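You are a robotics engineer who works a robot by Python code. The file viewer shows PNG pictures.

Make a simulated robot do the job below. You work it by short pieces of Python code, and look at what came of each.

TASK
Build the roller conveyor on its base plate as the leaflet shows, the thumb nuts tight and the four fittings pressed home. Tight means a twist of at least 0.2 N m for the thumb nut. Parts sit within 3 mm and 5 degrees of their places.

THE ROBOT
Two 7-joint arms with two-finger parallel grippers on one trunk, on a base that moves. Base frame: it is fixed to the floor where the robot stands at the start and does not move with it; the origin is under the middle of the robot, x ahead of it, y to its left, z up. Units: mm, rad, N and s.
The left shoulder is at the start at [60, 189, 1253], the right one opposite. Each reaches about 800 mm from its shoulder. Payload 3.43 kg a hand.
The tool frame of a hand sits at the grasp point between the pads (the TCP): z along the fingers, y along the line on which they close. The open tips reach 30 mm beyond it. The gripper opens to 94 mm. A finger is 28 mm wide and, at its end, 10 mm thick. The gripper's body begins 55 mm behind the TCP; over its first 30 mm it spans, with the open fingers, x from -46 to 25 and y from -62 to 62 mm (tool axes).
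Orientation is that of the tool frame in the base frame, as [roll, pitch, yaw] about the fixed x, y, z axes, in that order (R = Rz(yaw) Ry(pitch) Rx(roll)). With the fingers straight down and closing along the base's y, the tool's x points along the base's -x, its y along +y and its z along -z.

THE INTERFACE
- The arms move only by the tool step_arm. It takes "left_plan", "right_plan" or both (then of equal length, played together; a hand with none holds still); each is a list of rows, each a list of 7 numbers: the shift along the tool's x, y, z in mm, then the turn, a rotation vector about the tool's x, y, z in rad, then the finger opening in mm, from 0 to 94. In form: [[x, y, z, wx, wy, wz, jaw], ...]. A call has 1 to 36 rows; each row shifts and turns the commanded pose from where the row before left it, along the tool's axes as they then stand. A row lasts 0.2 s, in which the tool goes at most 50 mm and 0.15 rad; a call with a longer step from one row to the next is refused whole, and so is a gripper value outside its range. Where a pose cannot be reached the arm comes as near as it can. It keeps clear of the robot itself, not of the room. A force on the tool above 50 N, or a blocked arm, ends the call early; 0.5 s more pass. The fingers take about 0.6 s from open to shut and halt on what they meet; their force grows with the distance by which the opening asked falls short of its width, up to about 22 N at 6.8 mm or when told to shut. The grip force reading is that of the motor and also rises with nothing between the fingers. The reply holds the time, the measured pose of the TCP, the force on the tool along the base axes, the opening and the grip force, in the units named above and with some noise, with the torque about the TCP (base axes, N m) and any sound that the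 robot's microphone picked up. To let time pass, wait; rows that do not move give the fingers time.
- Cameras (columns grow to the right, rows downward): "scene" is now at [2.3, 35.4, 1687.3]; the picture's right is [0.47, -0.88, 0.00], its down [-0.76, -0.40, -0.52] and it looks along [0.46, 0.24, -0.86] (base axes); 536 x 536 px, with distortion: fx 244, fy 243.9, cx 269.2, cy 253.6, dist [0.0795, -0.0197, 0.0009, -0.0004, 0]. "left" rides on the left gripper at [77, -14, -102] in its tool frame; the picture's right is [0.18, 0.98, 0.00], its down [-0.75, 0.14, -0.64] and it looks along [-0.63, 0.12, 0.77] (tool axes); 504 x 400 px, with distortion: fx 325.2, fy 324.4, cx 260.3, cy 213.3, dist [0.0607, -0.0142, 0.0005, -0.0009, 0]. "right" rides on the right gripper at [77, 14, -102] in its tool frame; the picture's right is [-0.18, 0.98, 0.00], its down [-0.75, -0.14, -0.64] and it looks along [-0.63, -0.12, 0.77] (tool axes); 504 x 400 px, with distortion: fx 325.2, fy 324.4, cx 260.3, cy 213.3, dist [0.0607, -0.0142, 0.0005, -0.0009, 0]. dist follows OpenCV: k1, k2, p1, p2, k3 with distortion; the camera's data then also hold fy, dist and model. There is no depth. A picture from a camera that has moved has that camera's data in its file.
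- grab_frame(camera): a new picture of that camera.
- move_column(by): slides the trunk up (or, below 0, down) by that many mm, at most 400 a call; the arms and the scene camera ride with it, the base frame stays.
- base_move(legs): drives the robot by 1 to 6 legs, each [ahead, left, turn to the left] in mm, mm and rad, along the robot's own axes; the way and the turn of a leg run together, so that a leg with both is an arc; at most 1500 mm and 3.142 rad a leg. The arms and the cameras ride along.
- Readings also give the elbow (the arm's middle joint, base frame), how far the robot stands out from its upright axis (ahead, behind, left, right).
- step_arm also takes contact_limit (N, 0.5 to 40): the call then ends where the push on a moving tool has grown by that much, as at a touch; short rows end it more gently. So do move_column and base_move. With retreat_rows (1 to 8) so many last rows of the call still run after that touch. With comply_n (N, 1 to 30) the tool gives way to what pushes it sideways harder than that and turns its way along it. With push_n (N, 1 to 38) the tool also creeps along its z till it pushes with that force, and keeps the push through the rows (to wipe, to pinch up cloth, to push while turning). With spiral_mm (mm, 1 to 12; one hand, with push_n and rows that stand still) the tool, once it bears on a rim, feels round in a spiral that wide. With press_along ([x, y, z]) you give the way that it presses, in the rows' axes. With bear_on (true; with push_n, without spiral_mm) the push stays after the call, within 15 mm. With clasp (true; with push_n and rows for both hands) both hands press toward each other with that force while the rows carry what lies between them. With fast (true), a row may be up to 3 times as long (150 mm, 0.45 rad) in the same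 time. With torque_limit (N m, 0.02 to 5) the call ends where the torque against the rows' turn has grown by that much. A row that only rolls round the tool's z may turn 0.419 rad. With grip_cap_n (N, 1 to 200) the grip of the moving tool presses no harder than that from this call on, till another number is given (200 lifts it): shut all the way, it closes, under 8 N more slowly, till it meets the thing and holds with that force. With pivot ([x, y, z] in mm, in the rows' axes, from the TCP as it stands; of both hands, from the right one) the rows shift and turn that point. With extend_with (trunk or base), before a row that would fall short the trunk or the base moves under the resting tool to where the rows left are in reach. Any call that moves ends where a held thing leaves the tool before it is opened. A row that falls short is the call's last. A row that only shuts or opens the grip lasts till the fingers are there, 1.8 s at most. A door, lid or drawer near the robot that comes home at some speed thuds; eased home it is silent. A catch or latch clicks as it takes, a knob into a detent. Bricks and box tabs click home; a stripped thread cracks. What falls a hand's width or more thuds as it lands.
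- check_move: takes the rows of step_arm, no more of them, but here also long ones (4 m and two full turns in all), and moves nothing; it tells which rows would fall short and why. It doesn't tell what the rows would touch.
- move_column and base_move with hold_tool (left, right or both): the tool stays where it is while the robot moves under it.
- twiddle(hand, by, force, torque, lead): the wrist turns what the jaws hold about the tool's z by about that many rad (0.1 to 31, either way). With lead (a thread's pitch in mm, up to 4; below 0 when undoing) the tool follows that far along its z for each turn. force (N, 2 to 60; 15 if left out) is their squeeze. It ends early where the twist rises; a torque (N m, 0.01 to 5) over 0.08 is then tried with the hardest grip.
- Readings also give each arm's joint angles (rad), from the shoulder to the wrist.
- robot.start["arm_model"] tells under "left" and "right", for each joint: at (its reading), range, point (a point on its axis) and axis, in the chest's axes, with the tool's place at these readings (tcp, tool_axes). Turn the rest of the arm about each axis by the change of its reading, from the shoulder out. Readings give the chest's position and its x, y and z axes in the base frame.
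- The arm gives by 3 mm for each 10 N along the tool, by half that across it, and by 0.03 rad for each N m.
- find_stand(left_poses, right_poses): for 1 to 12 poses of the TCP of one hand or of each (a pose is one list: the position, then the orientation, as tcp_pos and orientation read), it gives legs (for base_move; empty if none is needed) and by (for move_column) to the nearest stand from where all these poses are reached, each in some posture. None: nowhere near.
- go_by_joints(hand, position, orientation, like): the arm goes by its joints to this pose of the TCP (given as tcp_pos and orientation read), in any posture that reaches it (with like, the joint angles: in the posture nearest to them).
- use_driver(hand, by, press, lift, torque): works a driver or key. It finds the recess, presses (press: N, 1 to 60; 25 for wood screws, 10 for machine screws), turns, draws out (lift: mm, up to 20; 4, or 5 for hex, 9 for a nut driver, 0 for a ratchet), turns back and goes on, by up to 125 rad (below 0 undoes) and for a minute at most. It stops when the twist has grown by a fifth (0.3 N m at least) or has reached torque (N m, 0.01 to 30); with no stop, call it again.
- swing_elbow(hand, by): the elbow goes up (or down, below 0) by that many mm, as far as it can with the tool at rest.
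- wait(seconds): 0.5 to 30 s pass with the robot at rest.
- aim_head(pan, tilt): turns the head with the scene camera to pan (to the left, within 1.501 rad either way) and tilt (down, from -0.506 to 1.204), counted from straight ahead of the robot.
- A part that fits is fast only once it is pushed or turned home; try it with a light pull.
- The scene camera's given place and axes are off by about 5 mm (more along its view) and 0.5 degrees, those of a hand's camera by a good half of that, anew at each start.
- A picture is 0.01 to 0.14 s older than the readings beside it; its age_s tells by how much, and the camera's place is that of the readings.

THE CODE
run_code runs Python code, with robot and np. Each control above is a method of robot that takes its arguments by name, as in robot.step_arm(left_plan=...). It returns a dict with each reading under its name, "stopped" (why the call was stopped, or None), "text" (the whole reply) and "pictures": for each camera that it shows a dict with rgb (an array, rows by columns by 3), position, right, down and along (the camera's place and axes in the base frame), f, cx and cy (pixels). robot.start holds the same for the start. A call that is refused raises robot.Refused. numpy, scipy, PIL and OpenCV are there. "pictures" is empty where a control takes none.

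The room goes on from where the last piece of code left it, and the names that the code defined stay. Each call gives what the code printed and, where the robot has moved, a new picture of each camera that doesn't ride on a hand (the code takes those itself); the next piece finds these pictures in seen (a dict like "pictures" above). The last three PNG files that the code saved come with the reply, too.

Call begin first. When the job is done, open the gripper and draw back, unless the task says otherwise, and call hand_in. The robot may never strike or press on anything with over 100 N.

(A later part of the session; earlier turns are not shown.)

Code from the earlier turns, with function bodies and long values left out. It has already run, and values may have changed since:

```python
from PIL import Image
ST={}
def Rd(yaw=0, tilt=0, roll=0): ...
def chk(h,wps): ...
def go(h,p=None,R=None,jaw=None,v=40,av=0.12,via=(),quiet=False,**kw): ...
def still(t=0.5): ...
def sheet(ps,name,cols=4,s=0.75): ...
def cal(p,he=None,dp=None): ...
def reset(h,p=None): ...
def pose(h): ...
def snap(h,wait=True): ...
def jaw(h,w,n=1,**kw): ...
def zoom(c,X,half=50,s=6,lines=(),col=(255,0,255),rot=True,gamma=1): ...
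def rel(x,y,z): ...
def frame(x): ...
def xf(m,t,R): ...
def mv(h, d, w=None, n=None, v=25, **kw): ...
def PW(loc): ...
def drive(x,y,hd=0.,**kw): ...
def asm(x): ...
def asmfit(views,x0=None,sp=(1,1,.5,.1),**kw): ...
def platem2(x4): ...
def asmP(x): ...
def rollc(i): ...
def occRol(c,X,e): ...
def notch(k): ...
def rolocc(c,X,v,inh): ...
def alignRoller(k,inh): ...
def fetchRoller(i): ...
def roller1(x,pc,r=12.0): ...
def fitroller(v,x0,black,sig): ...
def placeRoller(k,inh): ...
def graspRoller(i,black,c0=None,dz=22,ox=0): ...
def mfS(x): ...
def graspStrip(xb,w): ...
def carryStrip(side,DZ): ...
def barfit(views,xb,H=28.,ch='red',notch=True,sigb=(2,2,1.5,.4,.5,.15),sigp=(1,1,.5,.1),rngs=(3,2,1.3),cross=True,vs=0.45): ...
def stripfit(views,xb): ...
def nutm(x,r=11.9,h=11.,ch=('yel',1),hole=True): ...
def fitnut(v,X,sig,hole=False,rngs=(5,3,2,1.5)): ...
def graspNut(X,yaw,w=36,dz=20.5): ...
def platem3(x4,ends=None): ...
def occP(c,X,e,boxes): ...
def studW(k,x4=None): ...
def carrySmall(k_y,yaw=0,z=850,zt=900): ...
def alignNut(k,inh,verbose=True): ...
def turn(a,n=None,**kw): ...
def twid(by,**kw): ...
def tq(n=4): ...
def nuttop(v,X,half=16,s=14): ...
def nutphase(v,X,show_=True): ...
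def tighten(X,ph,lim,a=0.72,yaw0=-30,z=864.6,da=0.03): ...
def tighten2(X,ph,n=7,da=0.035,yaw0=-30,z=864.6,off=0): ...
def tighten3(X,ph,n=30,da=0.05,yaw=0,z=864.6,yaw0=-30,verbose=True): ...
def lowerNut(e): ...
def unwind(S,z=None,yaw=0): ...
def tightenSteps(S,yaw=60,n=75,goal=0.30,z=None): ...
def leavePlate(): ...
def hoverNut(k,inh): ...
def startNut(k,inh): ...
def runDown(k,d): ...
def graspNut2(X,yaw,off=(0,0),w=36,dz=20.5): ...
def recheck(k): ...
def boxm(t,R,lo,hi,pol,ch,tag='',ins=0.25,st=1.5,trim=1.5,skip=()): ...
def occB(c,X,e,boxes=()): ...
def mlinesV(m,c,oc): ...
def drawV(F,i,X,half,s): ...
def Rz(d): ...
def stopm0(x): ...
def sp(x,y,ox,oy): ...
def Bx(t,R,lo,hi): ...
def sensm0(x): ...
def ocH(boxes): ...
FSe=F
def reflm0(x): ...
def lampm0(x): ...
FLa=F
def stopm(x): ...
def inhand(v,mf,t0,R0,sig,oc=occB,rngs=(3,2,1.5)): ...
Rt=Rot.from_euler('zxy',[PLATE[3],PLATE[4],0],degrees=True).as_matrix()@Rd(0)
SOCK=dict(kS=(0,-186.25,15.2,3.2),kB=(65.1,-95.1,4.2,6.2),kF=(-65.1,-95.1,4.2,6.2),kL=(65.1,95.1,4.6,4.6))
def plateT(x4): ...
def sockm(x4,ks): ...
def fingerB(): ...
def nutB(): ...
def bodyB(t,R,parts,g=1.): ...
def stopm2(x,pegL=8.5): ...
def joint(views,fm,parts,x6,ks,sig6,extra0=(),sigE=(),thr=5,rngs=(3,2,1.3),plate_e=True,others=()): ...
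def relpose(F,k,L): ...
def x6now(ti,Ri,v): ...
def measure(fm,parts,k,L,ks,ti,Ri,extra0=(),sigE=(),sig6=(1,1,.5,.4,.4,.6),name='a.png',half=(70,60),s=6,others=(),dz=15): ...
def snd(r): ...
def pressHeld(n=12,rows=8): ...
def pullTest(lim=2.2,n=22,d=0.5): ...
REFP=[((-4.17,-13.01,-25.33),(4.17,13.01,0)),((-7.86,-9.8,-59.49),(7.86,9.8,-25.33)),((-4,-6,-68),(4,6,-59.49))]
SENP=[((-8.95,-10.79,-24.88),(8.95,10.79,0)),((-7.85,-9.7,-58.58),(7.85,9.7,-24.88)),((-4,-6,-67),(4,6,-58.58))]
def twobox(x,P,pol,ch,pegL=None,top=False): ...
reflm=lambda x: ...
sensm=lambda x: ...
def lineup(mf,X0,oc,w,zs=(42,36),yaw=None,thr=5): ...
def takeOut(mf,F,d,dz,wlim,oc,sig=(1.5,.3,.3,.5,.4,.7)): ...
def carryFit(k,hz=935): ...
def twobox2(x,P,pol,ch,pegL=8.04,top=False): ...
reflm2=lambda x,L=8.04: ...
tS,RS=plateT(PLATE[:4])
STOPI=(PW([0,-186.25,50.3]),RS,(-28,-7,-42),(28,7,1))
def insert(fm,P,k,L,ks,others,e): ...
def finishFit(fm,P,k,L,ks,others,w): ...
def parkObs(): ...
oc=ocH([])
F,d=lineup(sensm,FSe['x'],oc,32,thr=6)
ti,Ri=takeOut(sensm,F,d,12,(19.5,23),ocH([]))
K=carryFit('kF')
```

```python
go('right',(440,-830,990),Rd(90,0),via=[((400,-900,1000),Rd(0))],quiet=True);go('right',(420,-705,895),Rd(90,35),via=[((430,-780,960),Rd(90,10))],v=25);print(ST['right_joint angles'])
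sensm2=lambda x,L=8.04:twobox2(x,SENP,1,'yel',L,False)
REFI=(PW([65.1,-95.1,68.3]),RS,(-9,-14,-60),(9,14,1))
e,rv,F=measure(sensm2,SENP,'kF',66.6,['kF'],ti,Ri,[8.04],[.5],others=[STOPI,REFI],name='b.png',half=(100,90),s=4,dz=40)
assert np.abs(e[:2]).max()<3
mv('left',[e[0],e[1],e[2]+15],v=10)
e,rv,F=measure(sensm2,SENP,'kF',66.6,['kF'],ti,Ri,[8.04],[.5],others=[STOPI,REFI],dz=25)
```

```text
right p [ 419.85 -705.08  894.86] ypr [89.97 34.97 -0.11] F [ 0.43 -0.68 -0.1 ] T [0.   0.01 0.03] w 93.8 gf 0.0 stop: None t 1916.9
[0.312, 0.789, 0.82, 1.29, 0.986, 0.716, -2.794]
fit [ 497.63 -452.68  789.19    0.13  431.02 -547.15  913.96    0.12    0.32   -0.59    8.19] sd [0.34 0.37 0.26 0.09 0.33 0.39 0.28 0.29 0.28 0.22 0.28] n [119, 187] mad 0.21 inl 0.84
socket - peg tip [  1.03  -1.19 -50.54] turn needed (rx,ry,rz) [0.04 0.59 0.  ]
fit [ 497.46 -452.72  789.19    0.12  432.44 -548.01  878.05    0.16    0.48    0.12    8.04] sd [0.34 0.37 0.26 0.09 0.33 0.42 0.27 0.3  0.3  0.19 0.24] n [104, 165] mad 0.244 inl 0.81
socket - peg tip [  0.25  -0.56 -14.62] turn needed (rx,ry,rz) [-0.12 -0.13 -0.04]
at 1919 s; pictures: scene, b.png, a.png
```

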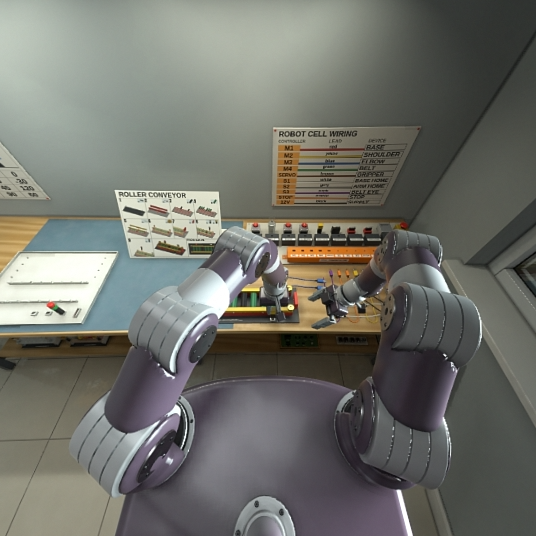

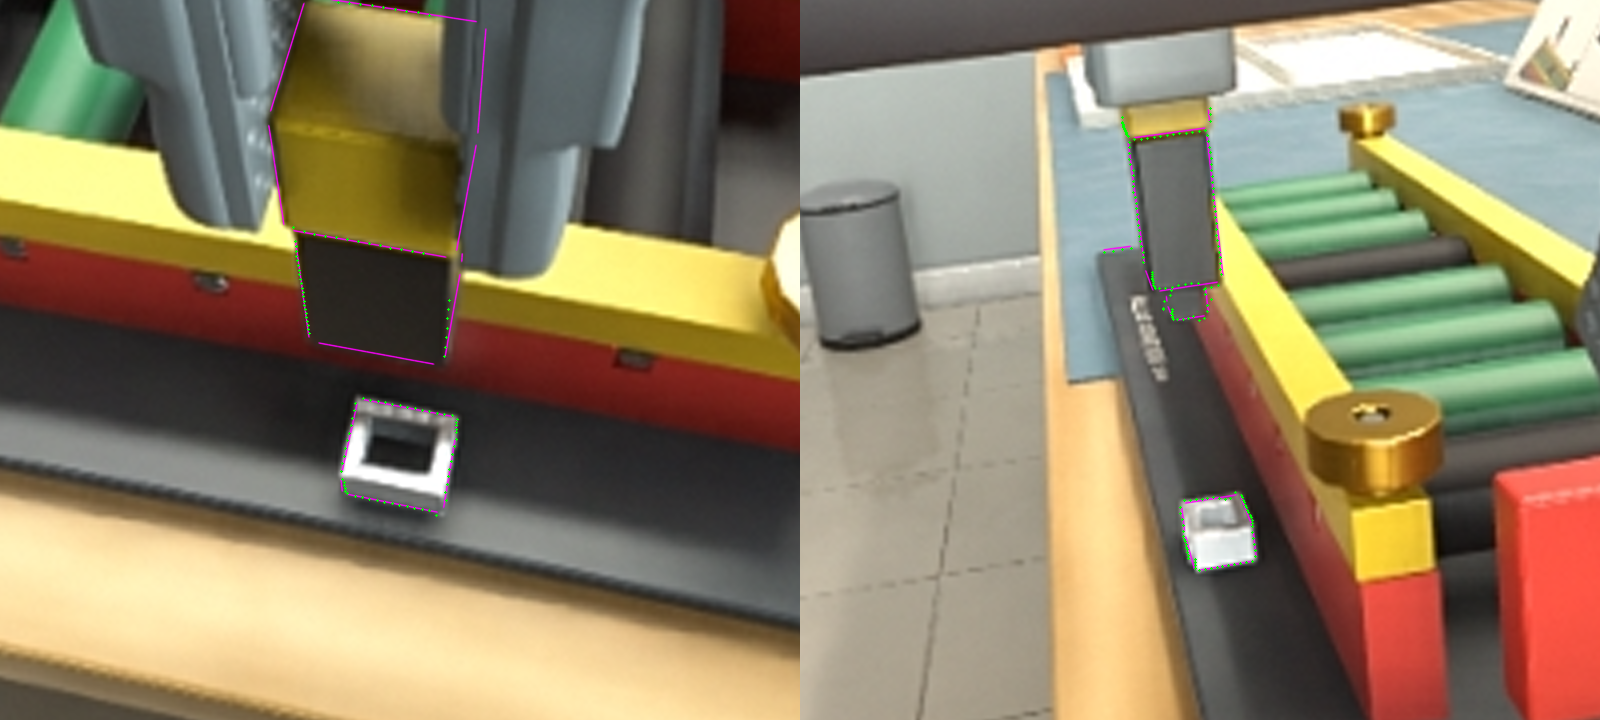

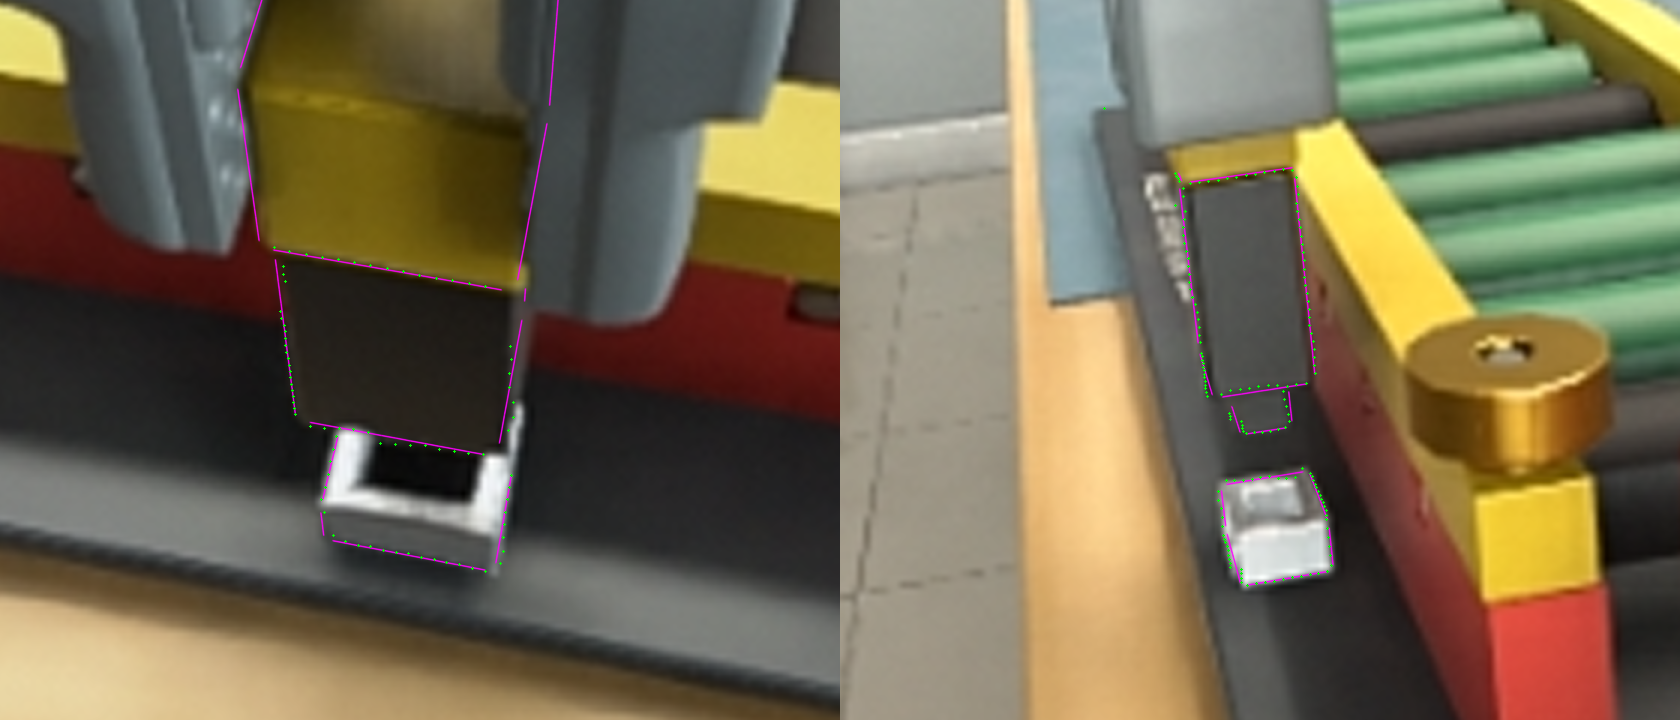

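```python
e[1]*=0.7
e,r=insert(sensm2,SENP,'kF',66.6,['kF'],[STOPI,REFI],e)
```

```text
fit [ 497.61 -452.72  788.99    0.14  432.97 -548.29  866.8    -0.12    0.34    0.      8.14] sd [0.34 0.37 0.26 0.09 0.33 0.41 0.27 0.3  0.26 0.17 0.16] n [101, 154] mad 0.2 inl 0.8
socket - peg tip [-0.23 -0.13 -3.57] turn needed (rx,ry,rz) [ 0.02 -0.01  0.26]
  >> heard: snap | stopped in row 16 (left hand): the force on the tool changed by as much as was asked; the commanded pose now lies on the row's line, as far along as the tool got
left p [ 431.35 -547.83  869.98] ypr [-0.04 -0.01  0.33] F [-0.24  1.48 -0.2 ] T [ 0.04 -0.02 -0.03] w 21.2 gf 21.4 stop: None t 1925.3
depth 7.144638709295577 [0.21, 0.96, -0.17]
fit [ 497.01 -452.47  789.21    0.1   432.37 -547.46  855.94   -0.46    0.02   -0.02    8.09] sd [0.35 0.39 0.26 0.09 0.36 0.42 0.31 0.31 0.28 0.18 0.2 ] n [82, 106] mad 0.175 inl 0.79
socket - peg tip [-0.32 -0.3   7.51] turn needed (rx,ry,rz) [0.34 0.01 0.56]
at 1926 s; pictures: scene, b.png, a.png
```

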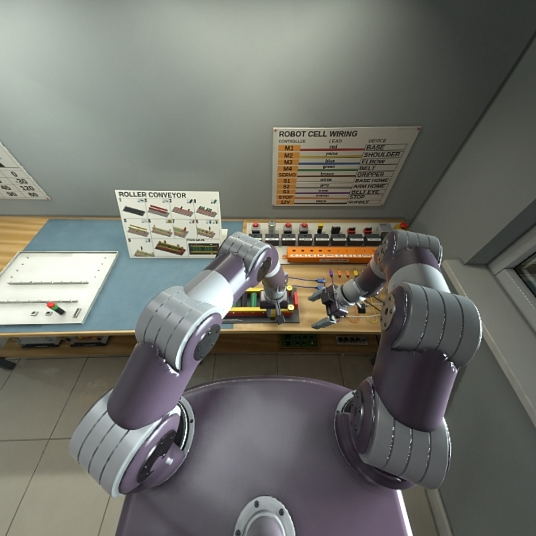

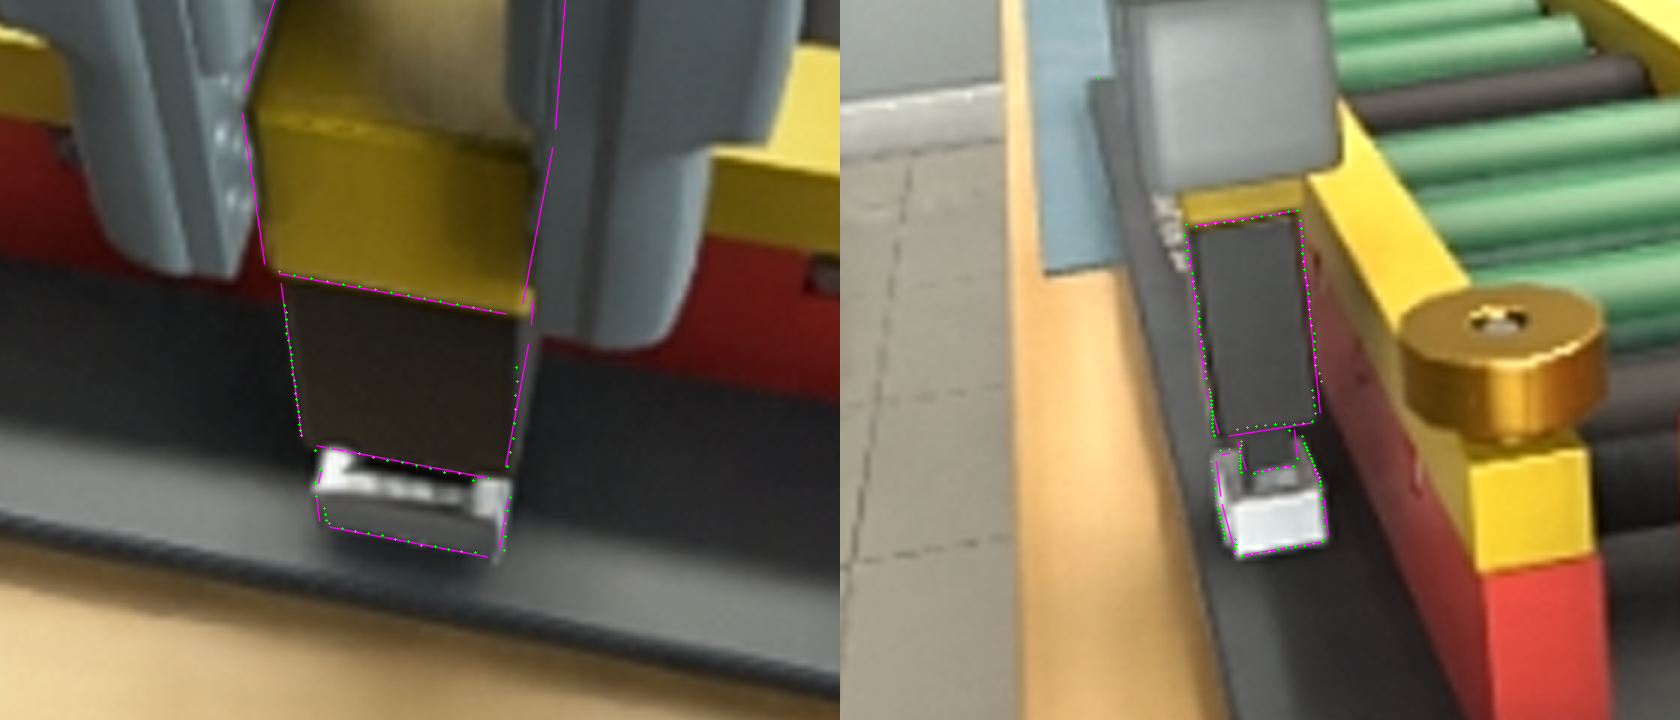

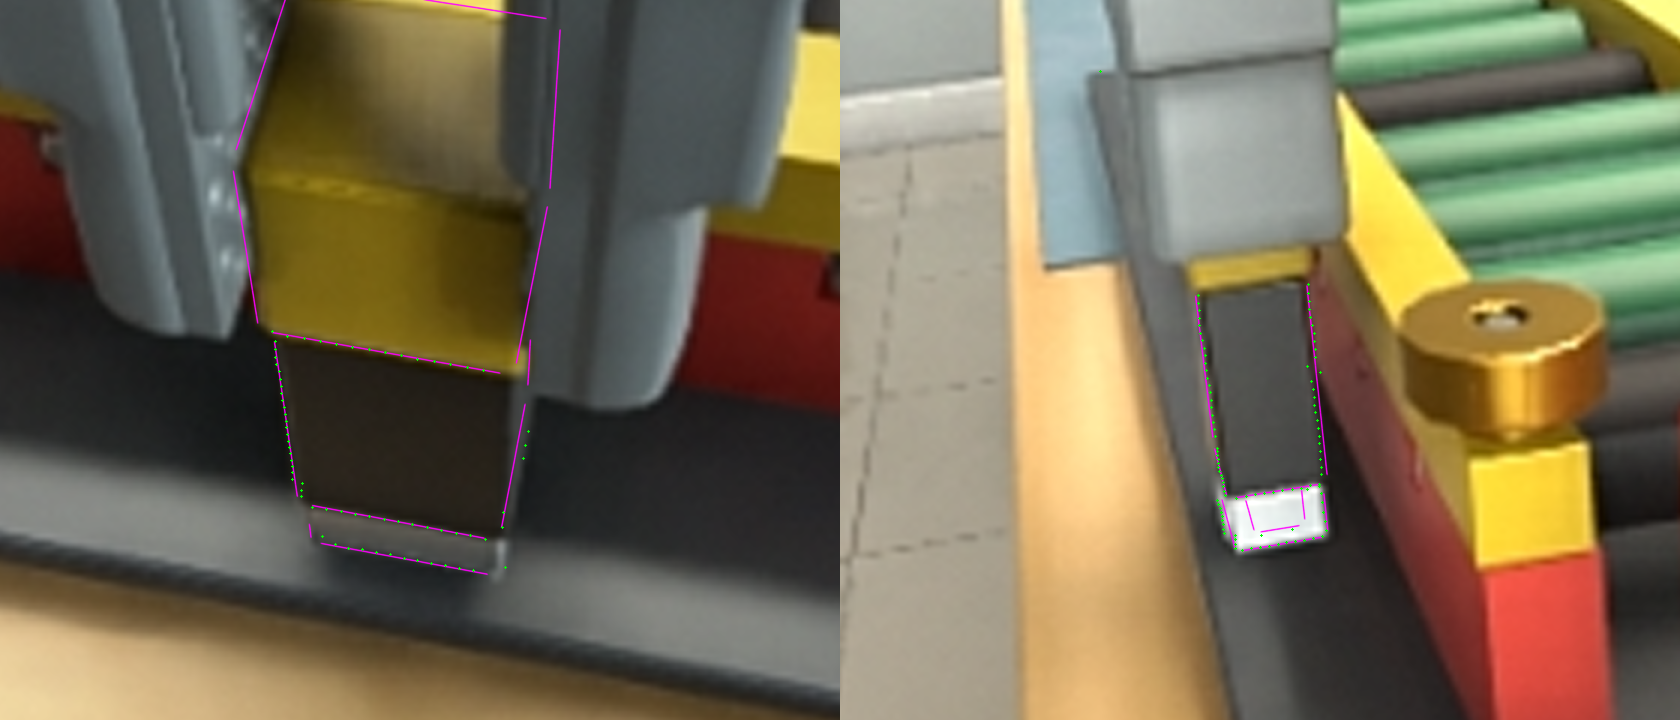

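```python
finishFit(sensm2,SENP,'kF',66.6,['kF'],[STOPI,REFI],34)
```

```text
] dz 0.0 F [-3.2, 2.6, 11.1]
[-3.76, 3.19, 12.94]
[(np.float64(0.0), 10.26), (np.float64(0.0), 7.06), (np.float64(0.0), 2.09), (np.float64(0.0), 2.21), (np.float64(0.0), 2.29), (np.float64(0.0), -0.08), (np.float64(0.0), 0.03), (np.float64(0.0), -2.9)]
held True
fit [ 496.98 -452.46  789.23    0.1   432.43 -547.53  855.98   -0.41    0.14    0.08    8.09] sd [0.34 0.39 0.26 0.09 0.36 0.42 0.31 0.31 0.28 0.18 0.2 ] n [82, 106] mad 0.188 inl 0.79
socket - peg tip [-0.29 -0.35  7.49] turn needed (rx,ry,rz) [ 0.22 -0.09  0.5 ]
at 1940 s; pictures: scene, a.png
```

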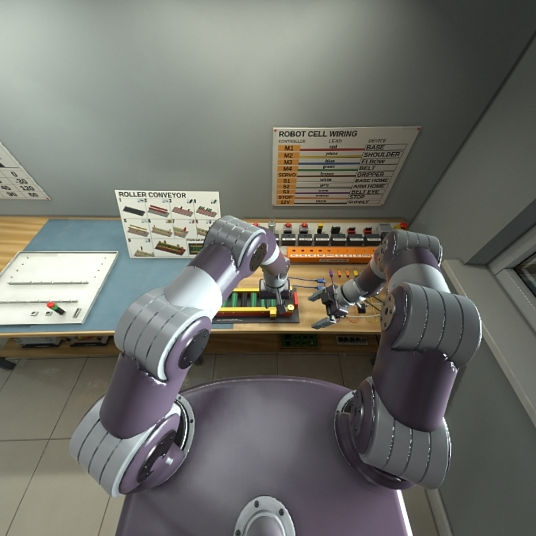

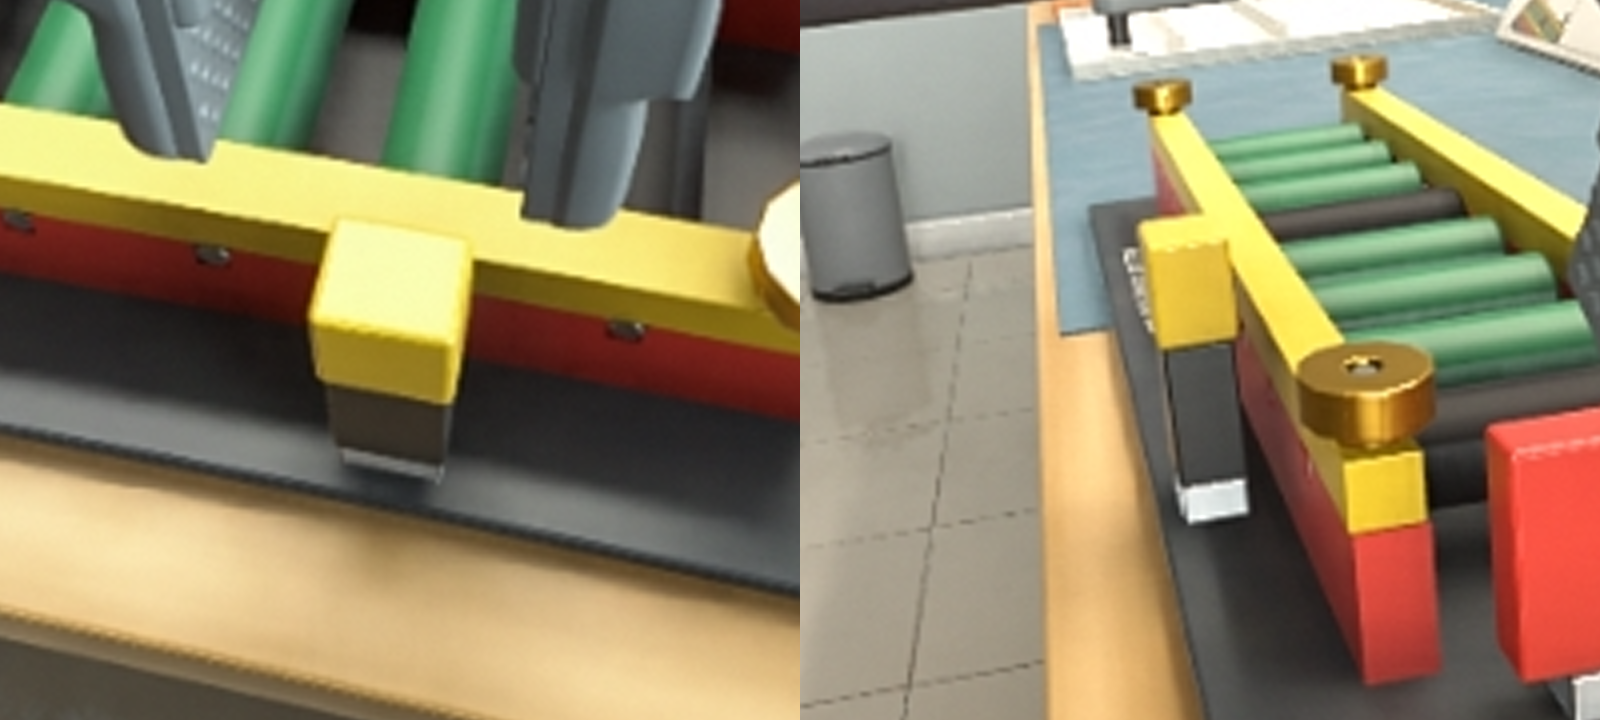

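```python
parkObs()
go('left',rel(450,245,960),Rd(0),via=[(np.r_[pose('left')[0][:2],960],Rd(0))],quiet=True);drive(15,0)
LP=FLa['x'][3:9].copy();print(LP)
def lampm(x):
    t,R=frame(x[:6]);return xf(lampm0(np.r_[0,0,0,LP]),t,R)
oc=ocH([]);F,d=lineup(lampm,np.r_[FLa['x'][:3],-0.4],oc,30,thr=6)
Image.fromarray(drawV(F,0,F['x'][:3]-[0,0,10],(130,110),4)).save('a.png')
c=cal(snap('left'));Image.fromarray(nuttop(c,np.array([474.3,246.6,792.6]),half=22,s=16)).save('b.png')
```

```text
(pose re-synced)
   (pose re-synced)
base [15.99  5.25] -0.11 None 1950.3
[ 9.75  9.95  8.85 12.64 27.52 67.39]
fit [473.74 246.35 860.64  -0.4    0.06   0.07] sd [0.15 0.06 0.25 1.   0.08 0.12] n [157] mad 0.084 inl 0.96
top - tcp [  0.06   0.41 -41.54] [-0.45  0.03 -0.14]
fit [473.95 246.7  860.56  -0.4    0.21   0.05] sd [0.15 0.06 0.24 1.   0.07 0.12] n [158] mad 0.076 inl 0.96
top - tcp [  0.22   0.01 -35.99] [-0.46  0.08 -0.01]
at 1954 s; pictures: scene, a.png, b.png
```

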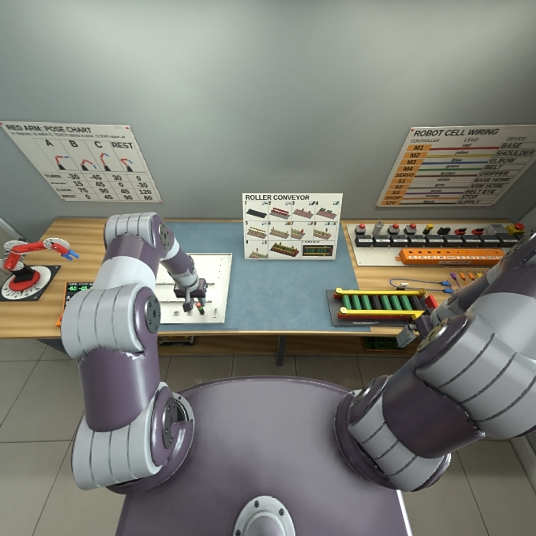

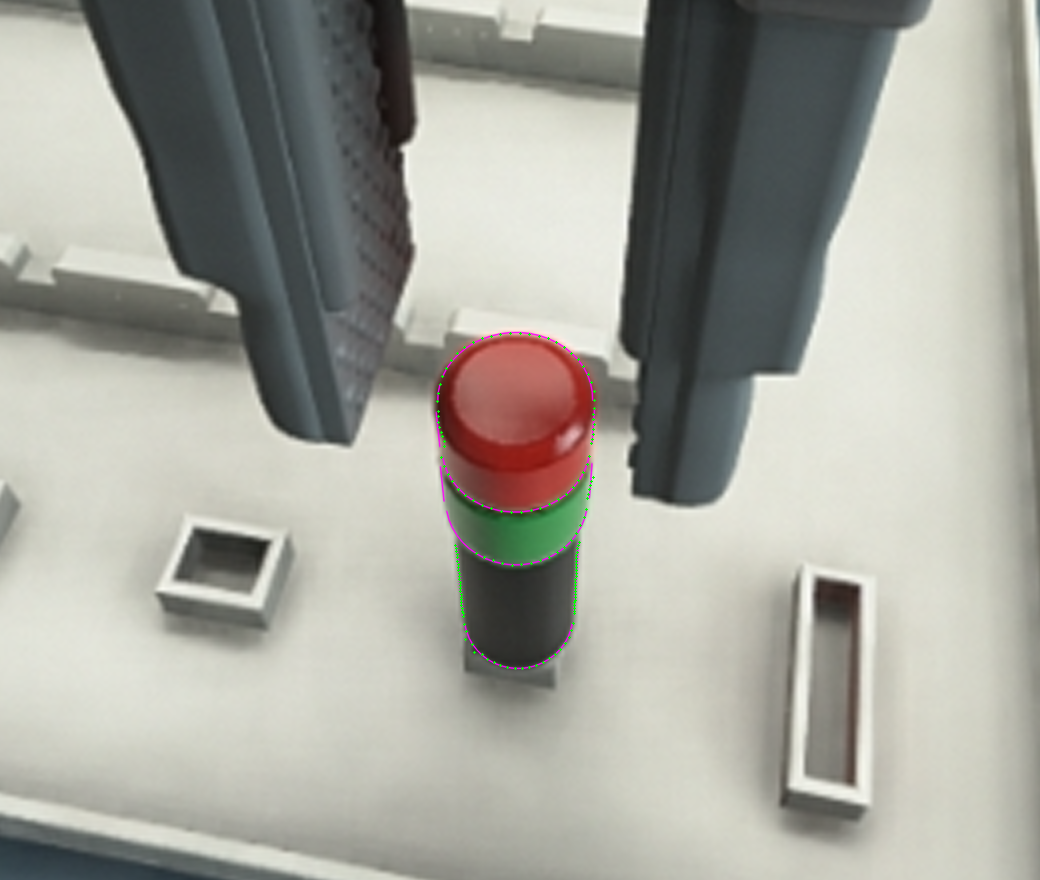

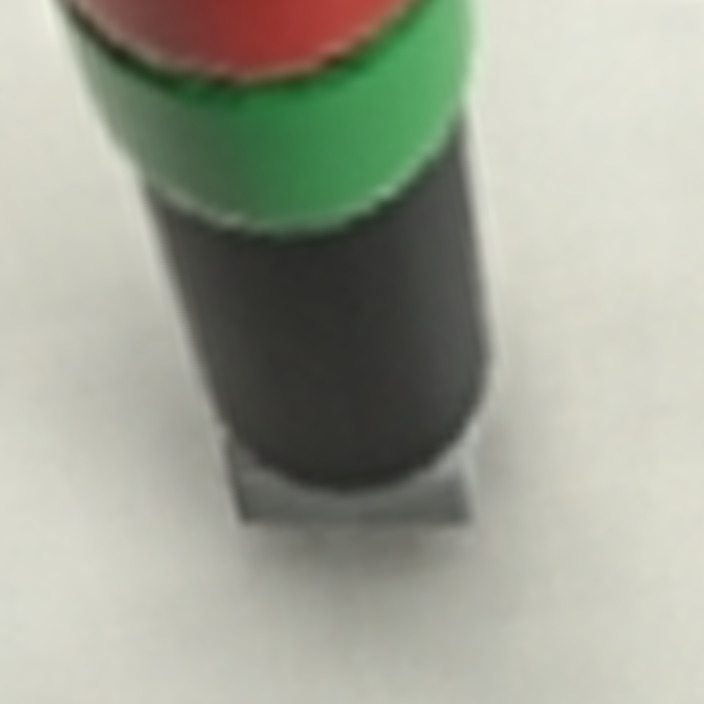

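```python
ti,Ri=takeOut(lampm,F,d,5.5,(17,21.5),ocH([]),sig=(1.5,.3,.3,.05,.4,1.5))
K=carryFit('kL',hz=940);drive(70,-405);print(K)
Ri0=Ri.copy()
go('left',(K[0]+ti[0],K[1]-ti[1],K[2]+75.5+ti[2]+50),Rt,v=20,via=[((K[0],K[1],942),Rt)]);print(ST['left_joint angles'])
print(chk('right',[((400,-830,1000),Rd(0)),((460,-740,1000),Rd(90,0)),((600,-620,980),Rd(90,10)),((622,-510,905),Rd(90,35))]))
```

```text
left p [474.21 246.67 866.09] ypr [-0.48  0.05 -0.07] F [0.81 0.25 0.3 ] T [0.02 0.02 0.05] w 18.8 gf 21.6 stop: None t 1957.9
[0.02, 0.62, -0.24]
[1.2, 0.1, 0.1]
[-0.4, -0.1, 0.3]
[-0.8, -0.4, -0.1]
left p [474.35 246.59 894.45] ypr [-0.5   0.02 -0.01] F [0.1 0.4 0.5] T [-0.   -0.02  0.03] w 18.8 gf 21.8 stop: None t 1961.8
fit [473.91 246.44 888.71  -0.52   0.33  -0.14] sd [0.2  0.16 0.27 0.05 0.16 0.16] n [79] mad 0.127 inl 0.91
in hand [ 0.41 -0.03  5.67] rot [-0.33 -0.1  -0.  ]
base [  29.98 -414.36] 0.06 None 1967.6
base [  69.23 -407.01] -0.06 None 1970.7
[ 561.95 -357.23  797.81]
left p [ 562.82 -357.68  929.57] ypr [ 0.16 -0.01  0.29] F [-0.45  0.01 -0.2 ] T [-0.03 -0.03  0.  ] w 18.8 gf 22.0 stop: None t 1973.4
[-0.321, 0.892, 0.45, 1.258, -0.007, 0.539, 0.33]
every row is in reach
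at 1973 s; pictures: scene, a.png
```

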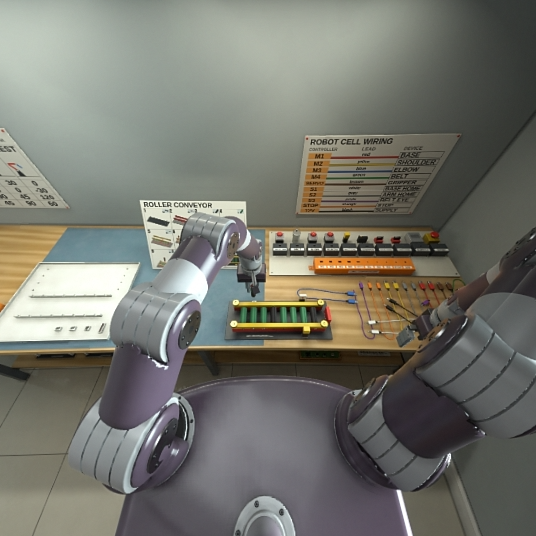

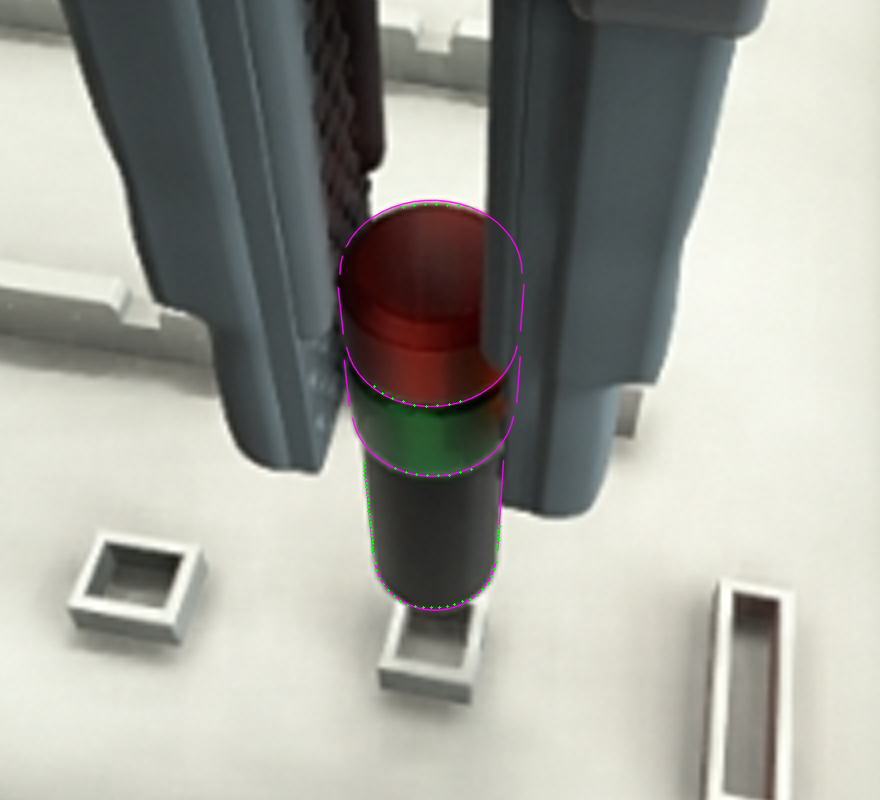

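```python
go('right',(460,-740,1000),Rd(90,0),via=[((400,-830,1000),Rd(0))],quiet=True);go('right',(622,-510,905),Rd(90,35),via=[((600,-620,980),Rd(90,10))],v=25);print(ST['right_joint angles'])
LAMPP=[((-10,-10,-27.5),(10,10,0)),((-8.9,-8.9,-67.4),(8.9,8.9,-27.5)),((-4.4,-4.4,-75.5),(4.4,4.4,-67.4))]
def lampm2(x,L=8.04):
    t,R=frame(x[:6]);m=lampm(x)
    for e in m:
        if e['tag'] in('p','pb'): e['pol']=0
        e['tag']='f'
    p=boxm(t,R,(-4.4,-4.4,-67.4-L),(4.4,4.4,-67.4),0,'g',tag='f',ins=0.05,st=1.,trim=1.,skip=('top',))
    for e in p: e['hb']=(t,R,(-9,-9,-67.7),(9,9,0))
    return m+p
SENI=(PW([-65.1,-95.1,67.5]),RS,(-10,-12,-60),(10,12,1))
OT=[STOPI,REFI,SENI]
e,rv,F=measure(lampm2,LAMPP,'kL',75.45,['kL'],ti,Ri,[8.04],[.5],sig6=(1,1,.5,.5,.4,.8),others=OT,name='b.png',half=(100,90),s=4,dz=40)
assert np.abs(e[:2]).max()<3
mv('left',[e[0],e[1],e[2]+15],v=10)
e,rv,F=measure(lampm2,LAMPP,'kL',75.45,['kL'],ti,Ri,[8.04],[.5],sig6=(1,1,.5,.5,.4,.8),others=OT,dz=25)
```

```text
right p [ 622.03 -509.95  905.46] ypr [90.34 35.02 -0.31] F [0.77 0.39 0.7 ] T [-0.02  0.03  0.01] w 93.8 gf 0.0 stop: None t 1980.3
[0.073, 1.171, 0.393, 0.958, 0.846, 0.869, -2.297]
fit [ 497.39 -452.61  789.11    0.13  563.49 -357.42  923.25    0.1     0.59    0.34    7.86] sd [0.33 0.37 0.26 0.06 0.32 0.37 0.25 0.49 0.18 0.13 0.21] n [168, 146] mad 0.119 inl 0.95
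socket - peg tip [ -0.77  -0.78 -49.84] turn needed (rx,ry,rz) [-0.23 -0.34  0.03]
fit [ 497.3  -453.    789.13    0.08  562.42 -358.2   888.77    0.09    0.61    0.21    8.16] sd [0.33 0.41 0.28 0.07 0.33 0.38 0.26 0.49 0.18 0.14 0.22] n [126, 141] mad 0.108 inl 0.94
socket - peg tip [  0.12  -0.47 -15.34] turn needed (rx,ry,rz) [-0.25 -0.21 -0.01]
at 1982 s; pictures: scene, b.png, a.png
```

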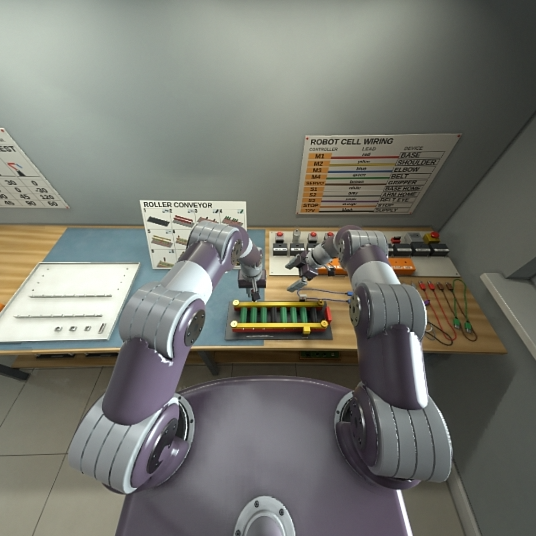

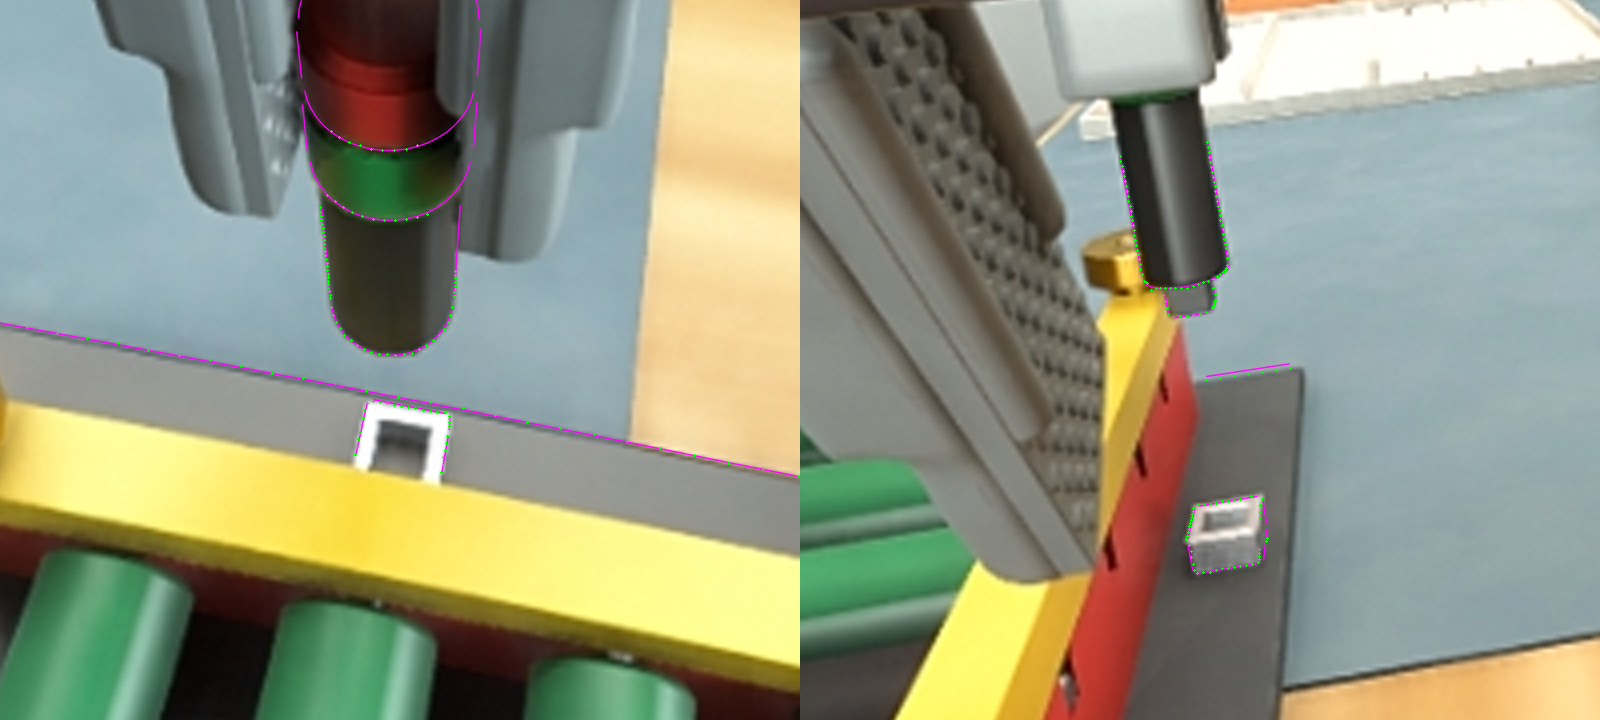

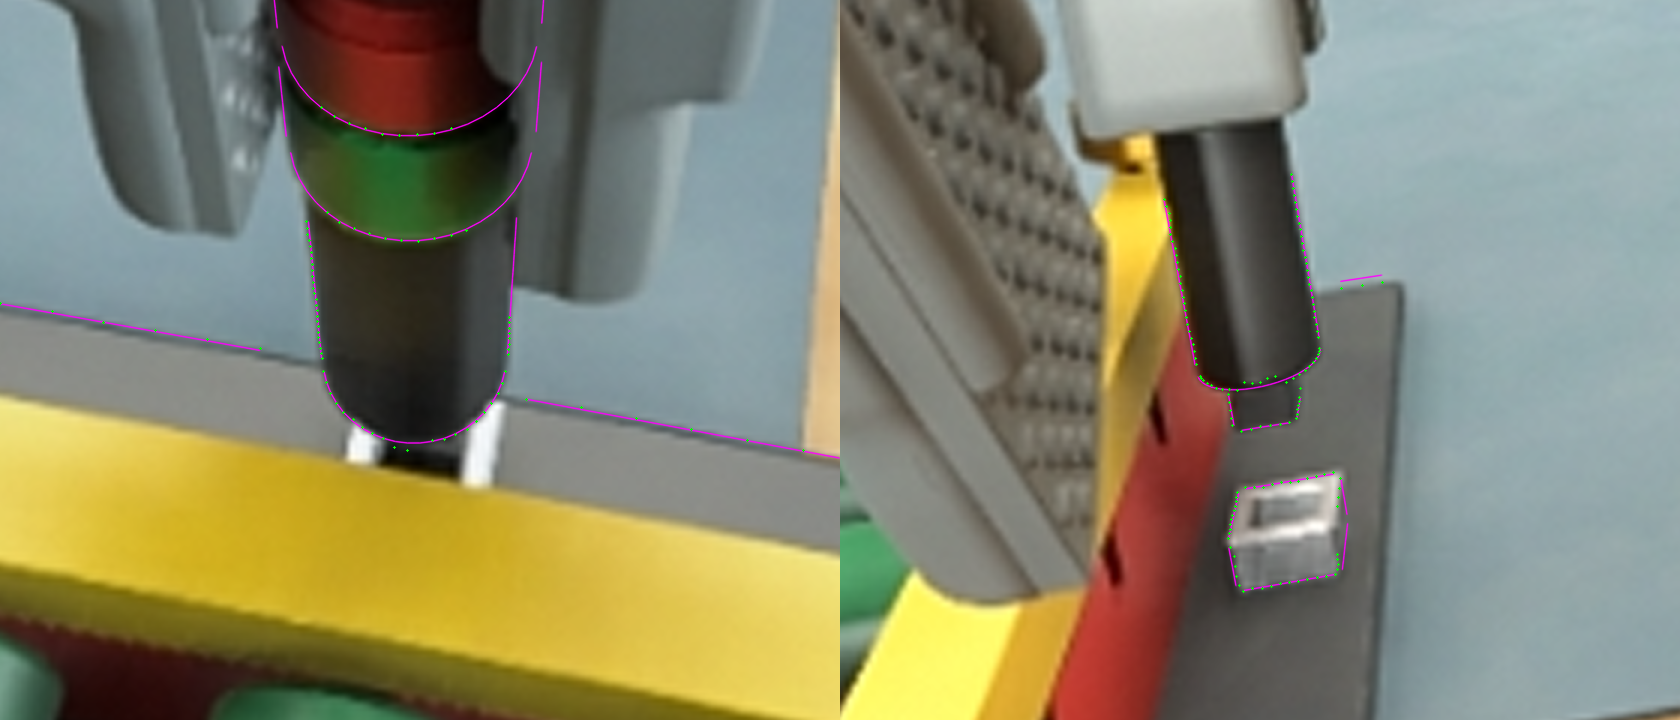

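```python
e,r=insert(lampm2,LAMPP,'kL',75.45,['kL'],OT,e)
```

```text
fit [ 497.28 -453.1   789.03    0.09  561.97 -358.4   876.32    0.1     0.53   -0.      8.07] sd [0.33 0.41 0.28 0.07 0.33 0.38 0.27 0.4  0.19 0.19 0.16] n [110, 128] mad 0.125 inl 0.93
socket - peg tip [ 0.24 -0.24 -3.  ] turn needed (rx,ry,rz) [-0.17 -0.   -0.01]
  >> heard: snap | stopped in row 16 (left hand): the force on the tool changed by as much as was asked; the commanded pose now lies on the row's line, as far along as the tool got
left p [ 561.84 -357.7   871.17] ypr [0.18 0.06 0.32] F [ 0.08  1.65 -0.2 ] T [-0.01 -0.02  0.  ] w 18.8 gf 21.7 stop: None t 1988.5
depth 8.20122620180689 [-0.89, 2.61, 0.19]
fit [ 497.14 -452.75  788.92    0.14  561.97 -357.46  865.11    0.19    0.63   -0.17    8.05] sd [0.35 0.44 0.3  0.07 0.34 0.38 0.27 0.4  0.22 0.24 0.2 ] n [85, 103] mad 0.117 inl 0.93
socket - peg tip [-0.18 -0.92  8.1 ] turn needed (rx,ry,rz) [-0.27  0.16 -0.06]
at 1989 s; pictures: scene, b.png, a.png
```

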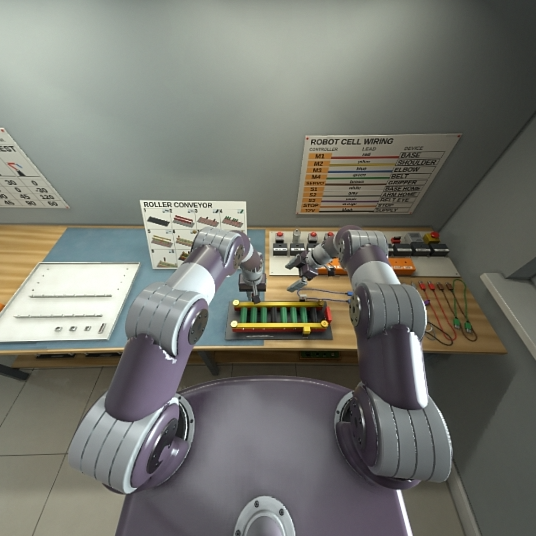

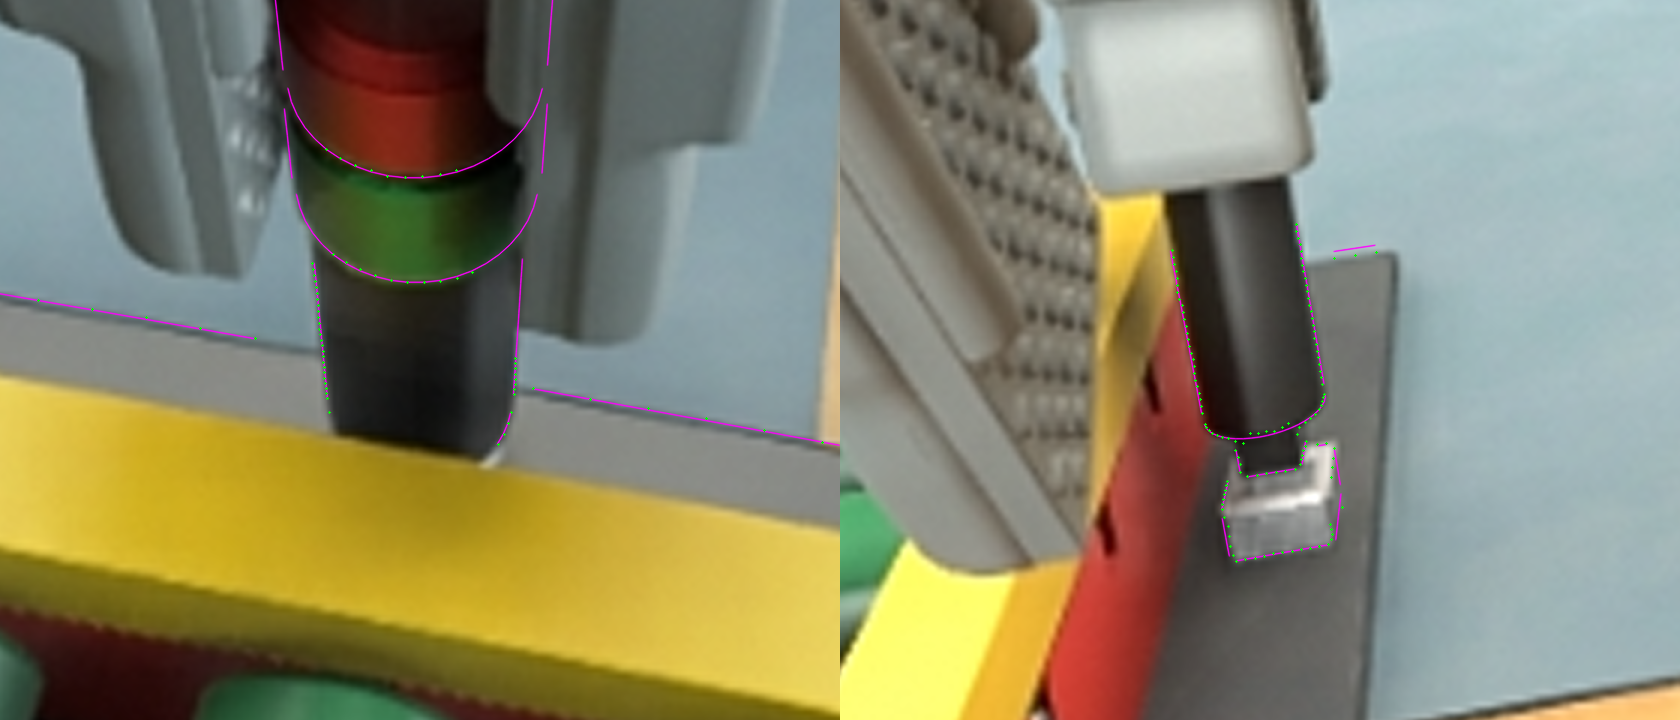

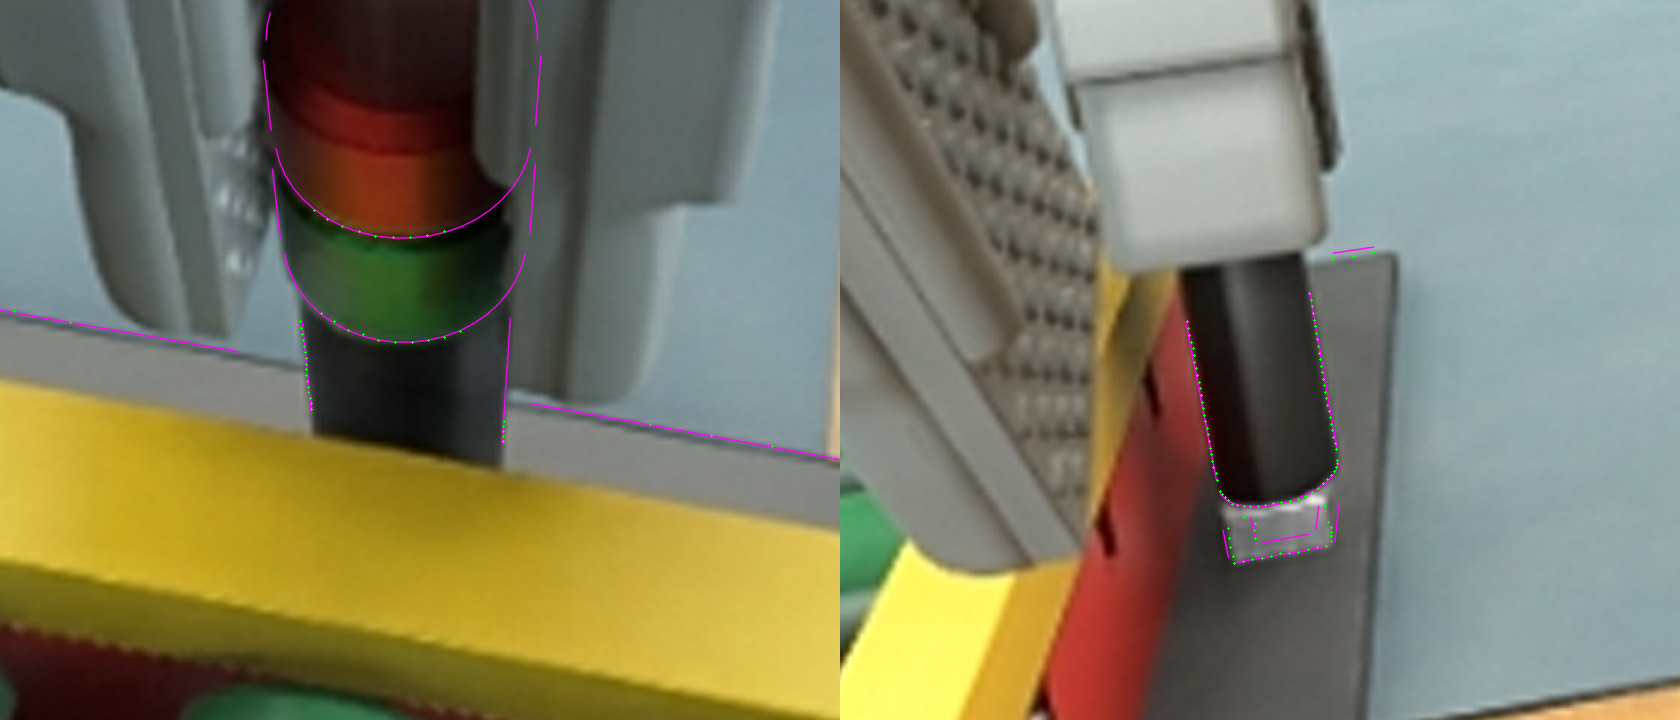

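```python
finishFit(lampm2,LAMPP,'kL',75.45,['kL'],OT,32)
```

```text
] dz 0.0 F [-3.7, 1.3, 12.3]
[-4.17, 1.4, 12.34]
[(np.float64(0.0), 9.72), (np.float64(0.0), 7.66), (np.float64(0.0), 2.32), (np.float64(0.0), 2.76), (np.float64(0.0), 0.11), (np.float64(0.0), -0.41), (np.float64(0.0), 0.13), (np.float64(0.0), -3.15)]
held True
fit [ 497.08 -452.79  788.95    0.14  561.93 -357.46  865.15    0.22    0.65   -0.19    8.04] sd [0.35 0.44 0.3  0.07 0.34 0.38 0.27 0.4  0.21 0.24 0.2 ] n [85, 104] mad 0.115 inl 0.93
socket - peg tip [-0.22 -0.97  8.1 ] turn needed (rx,ry,rz) [-0.29  0.18 -0.08]
at 2003 s; pictures: scene, a.png
```

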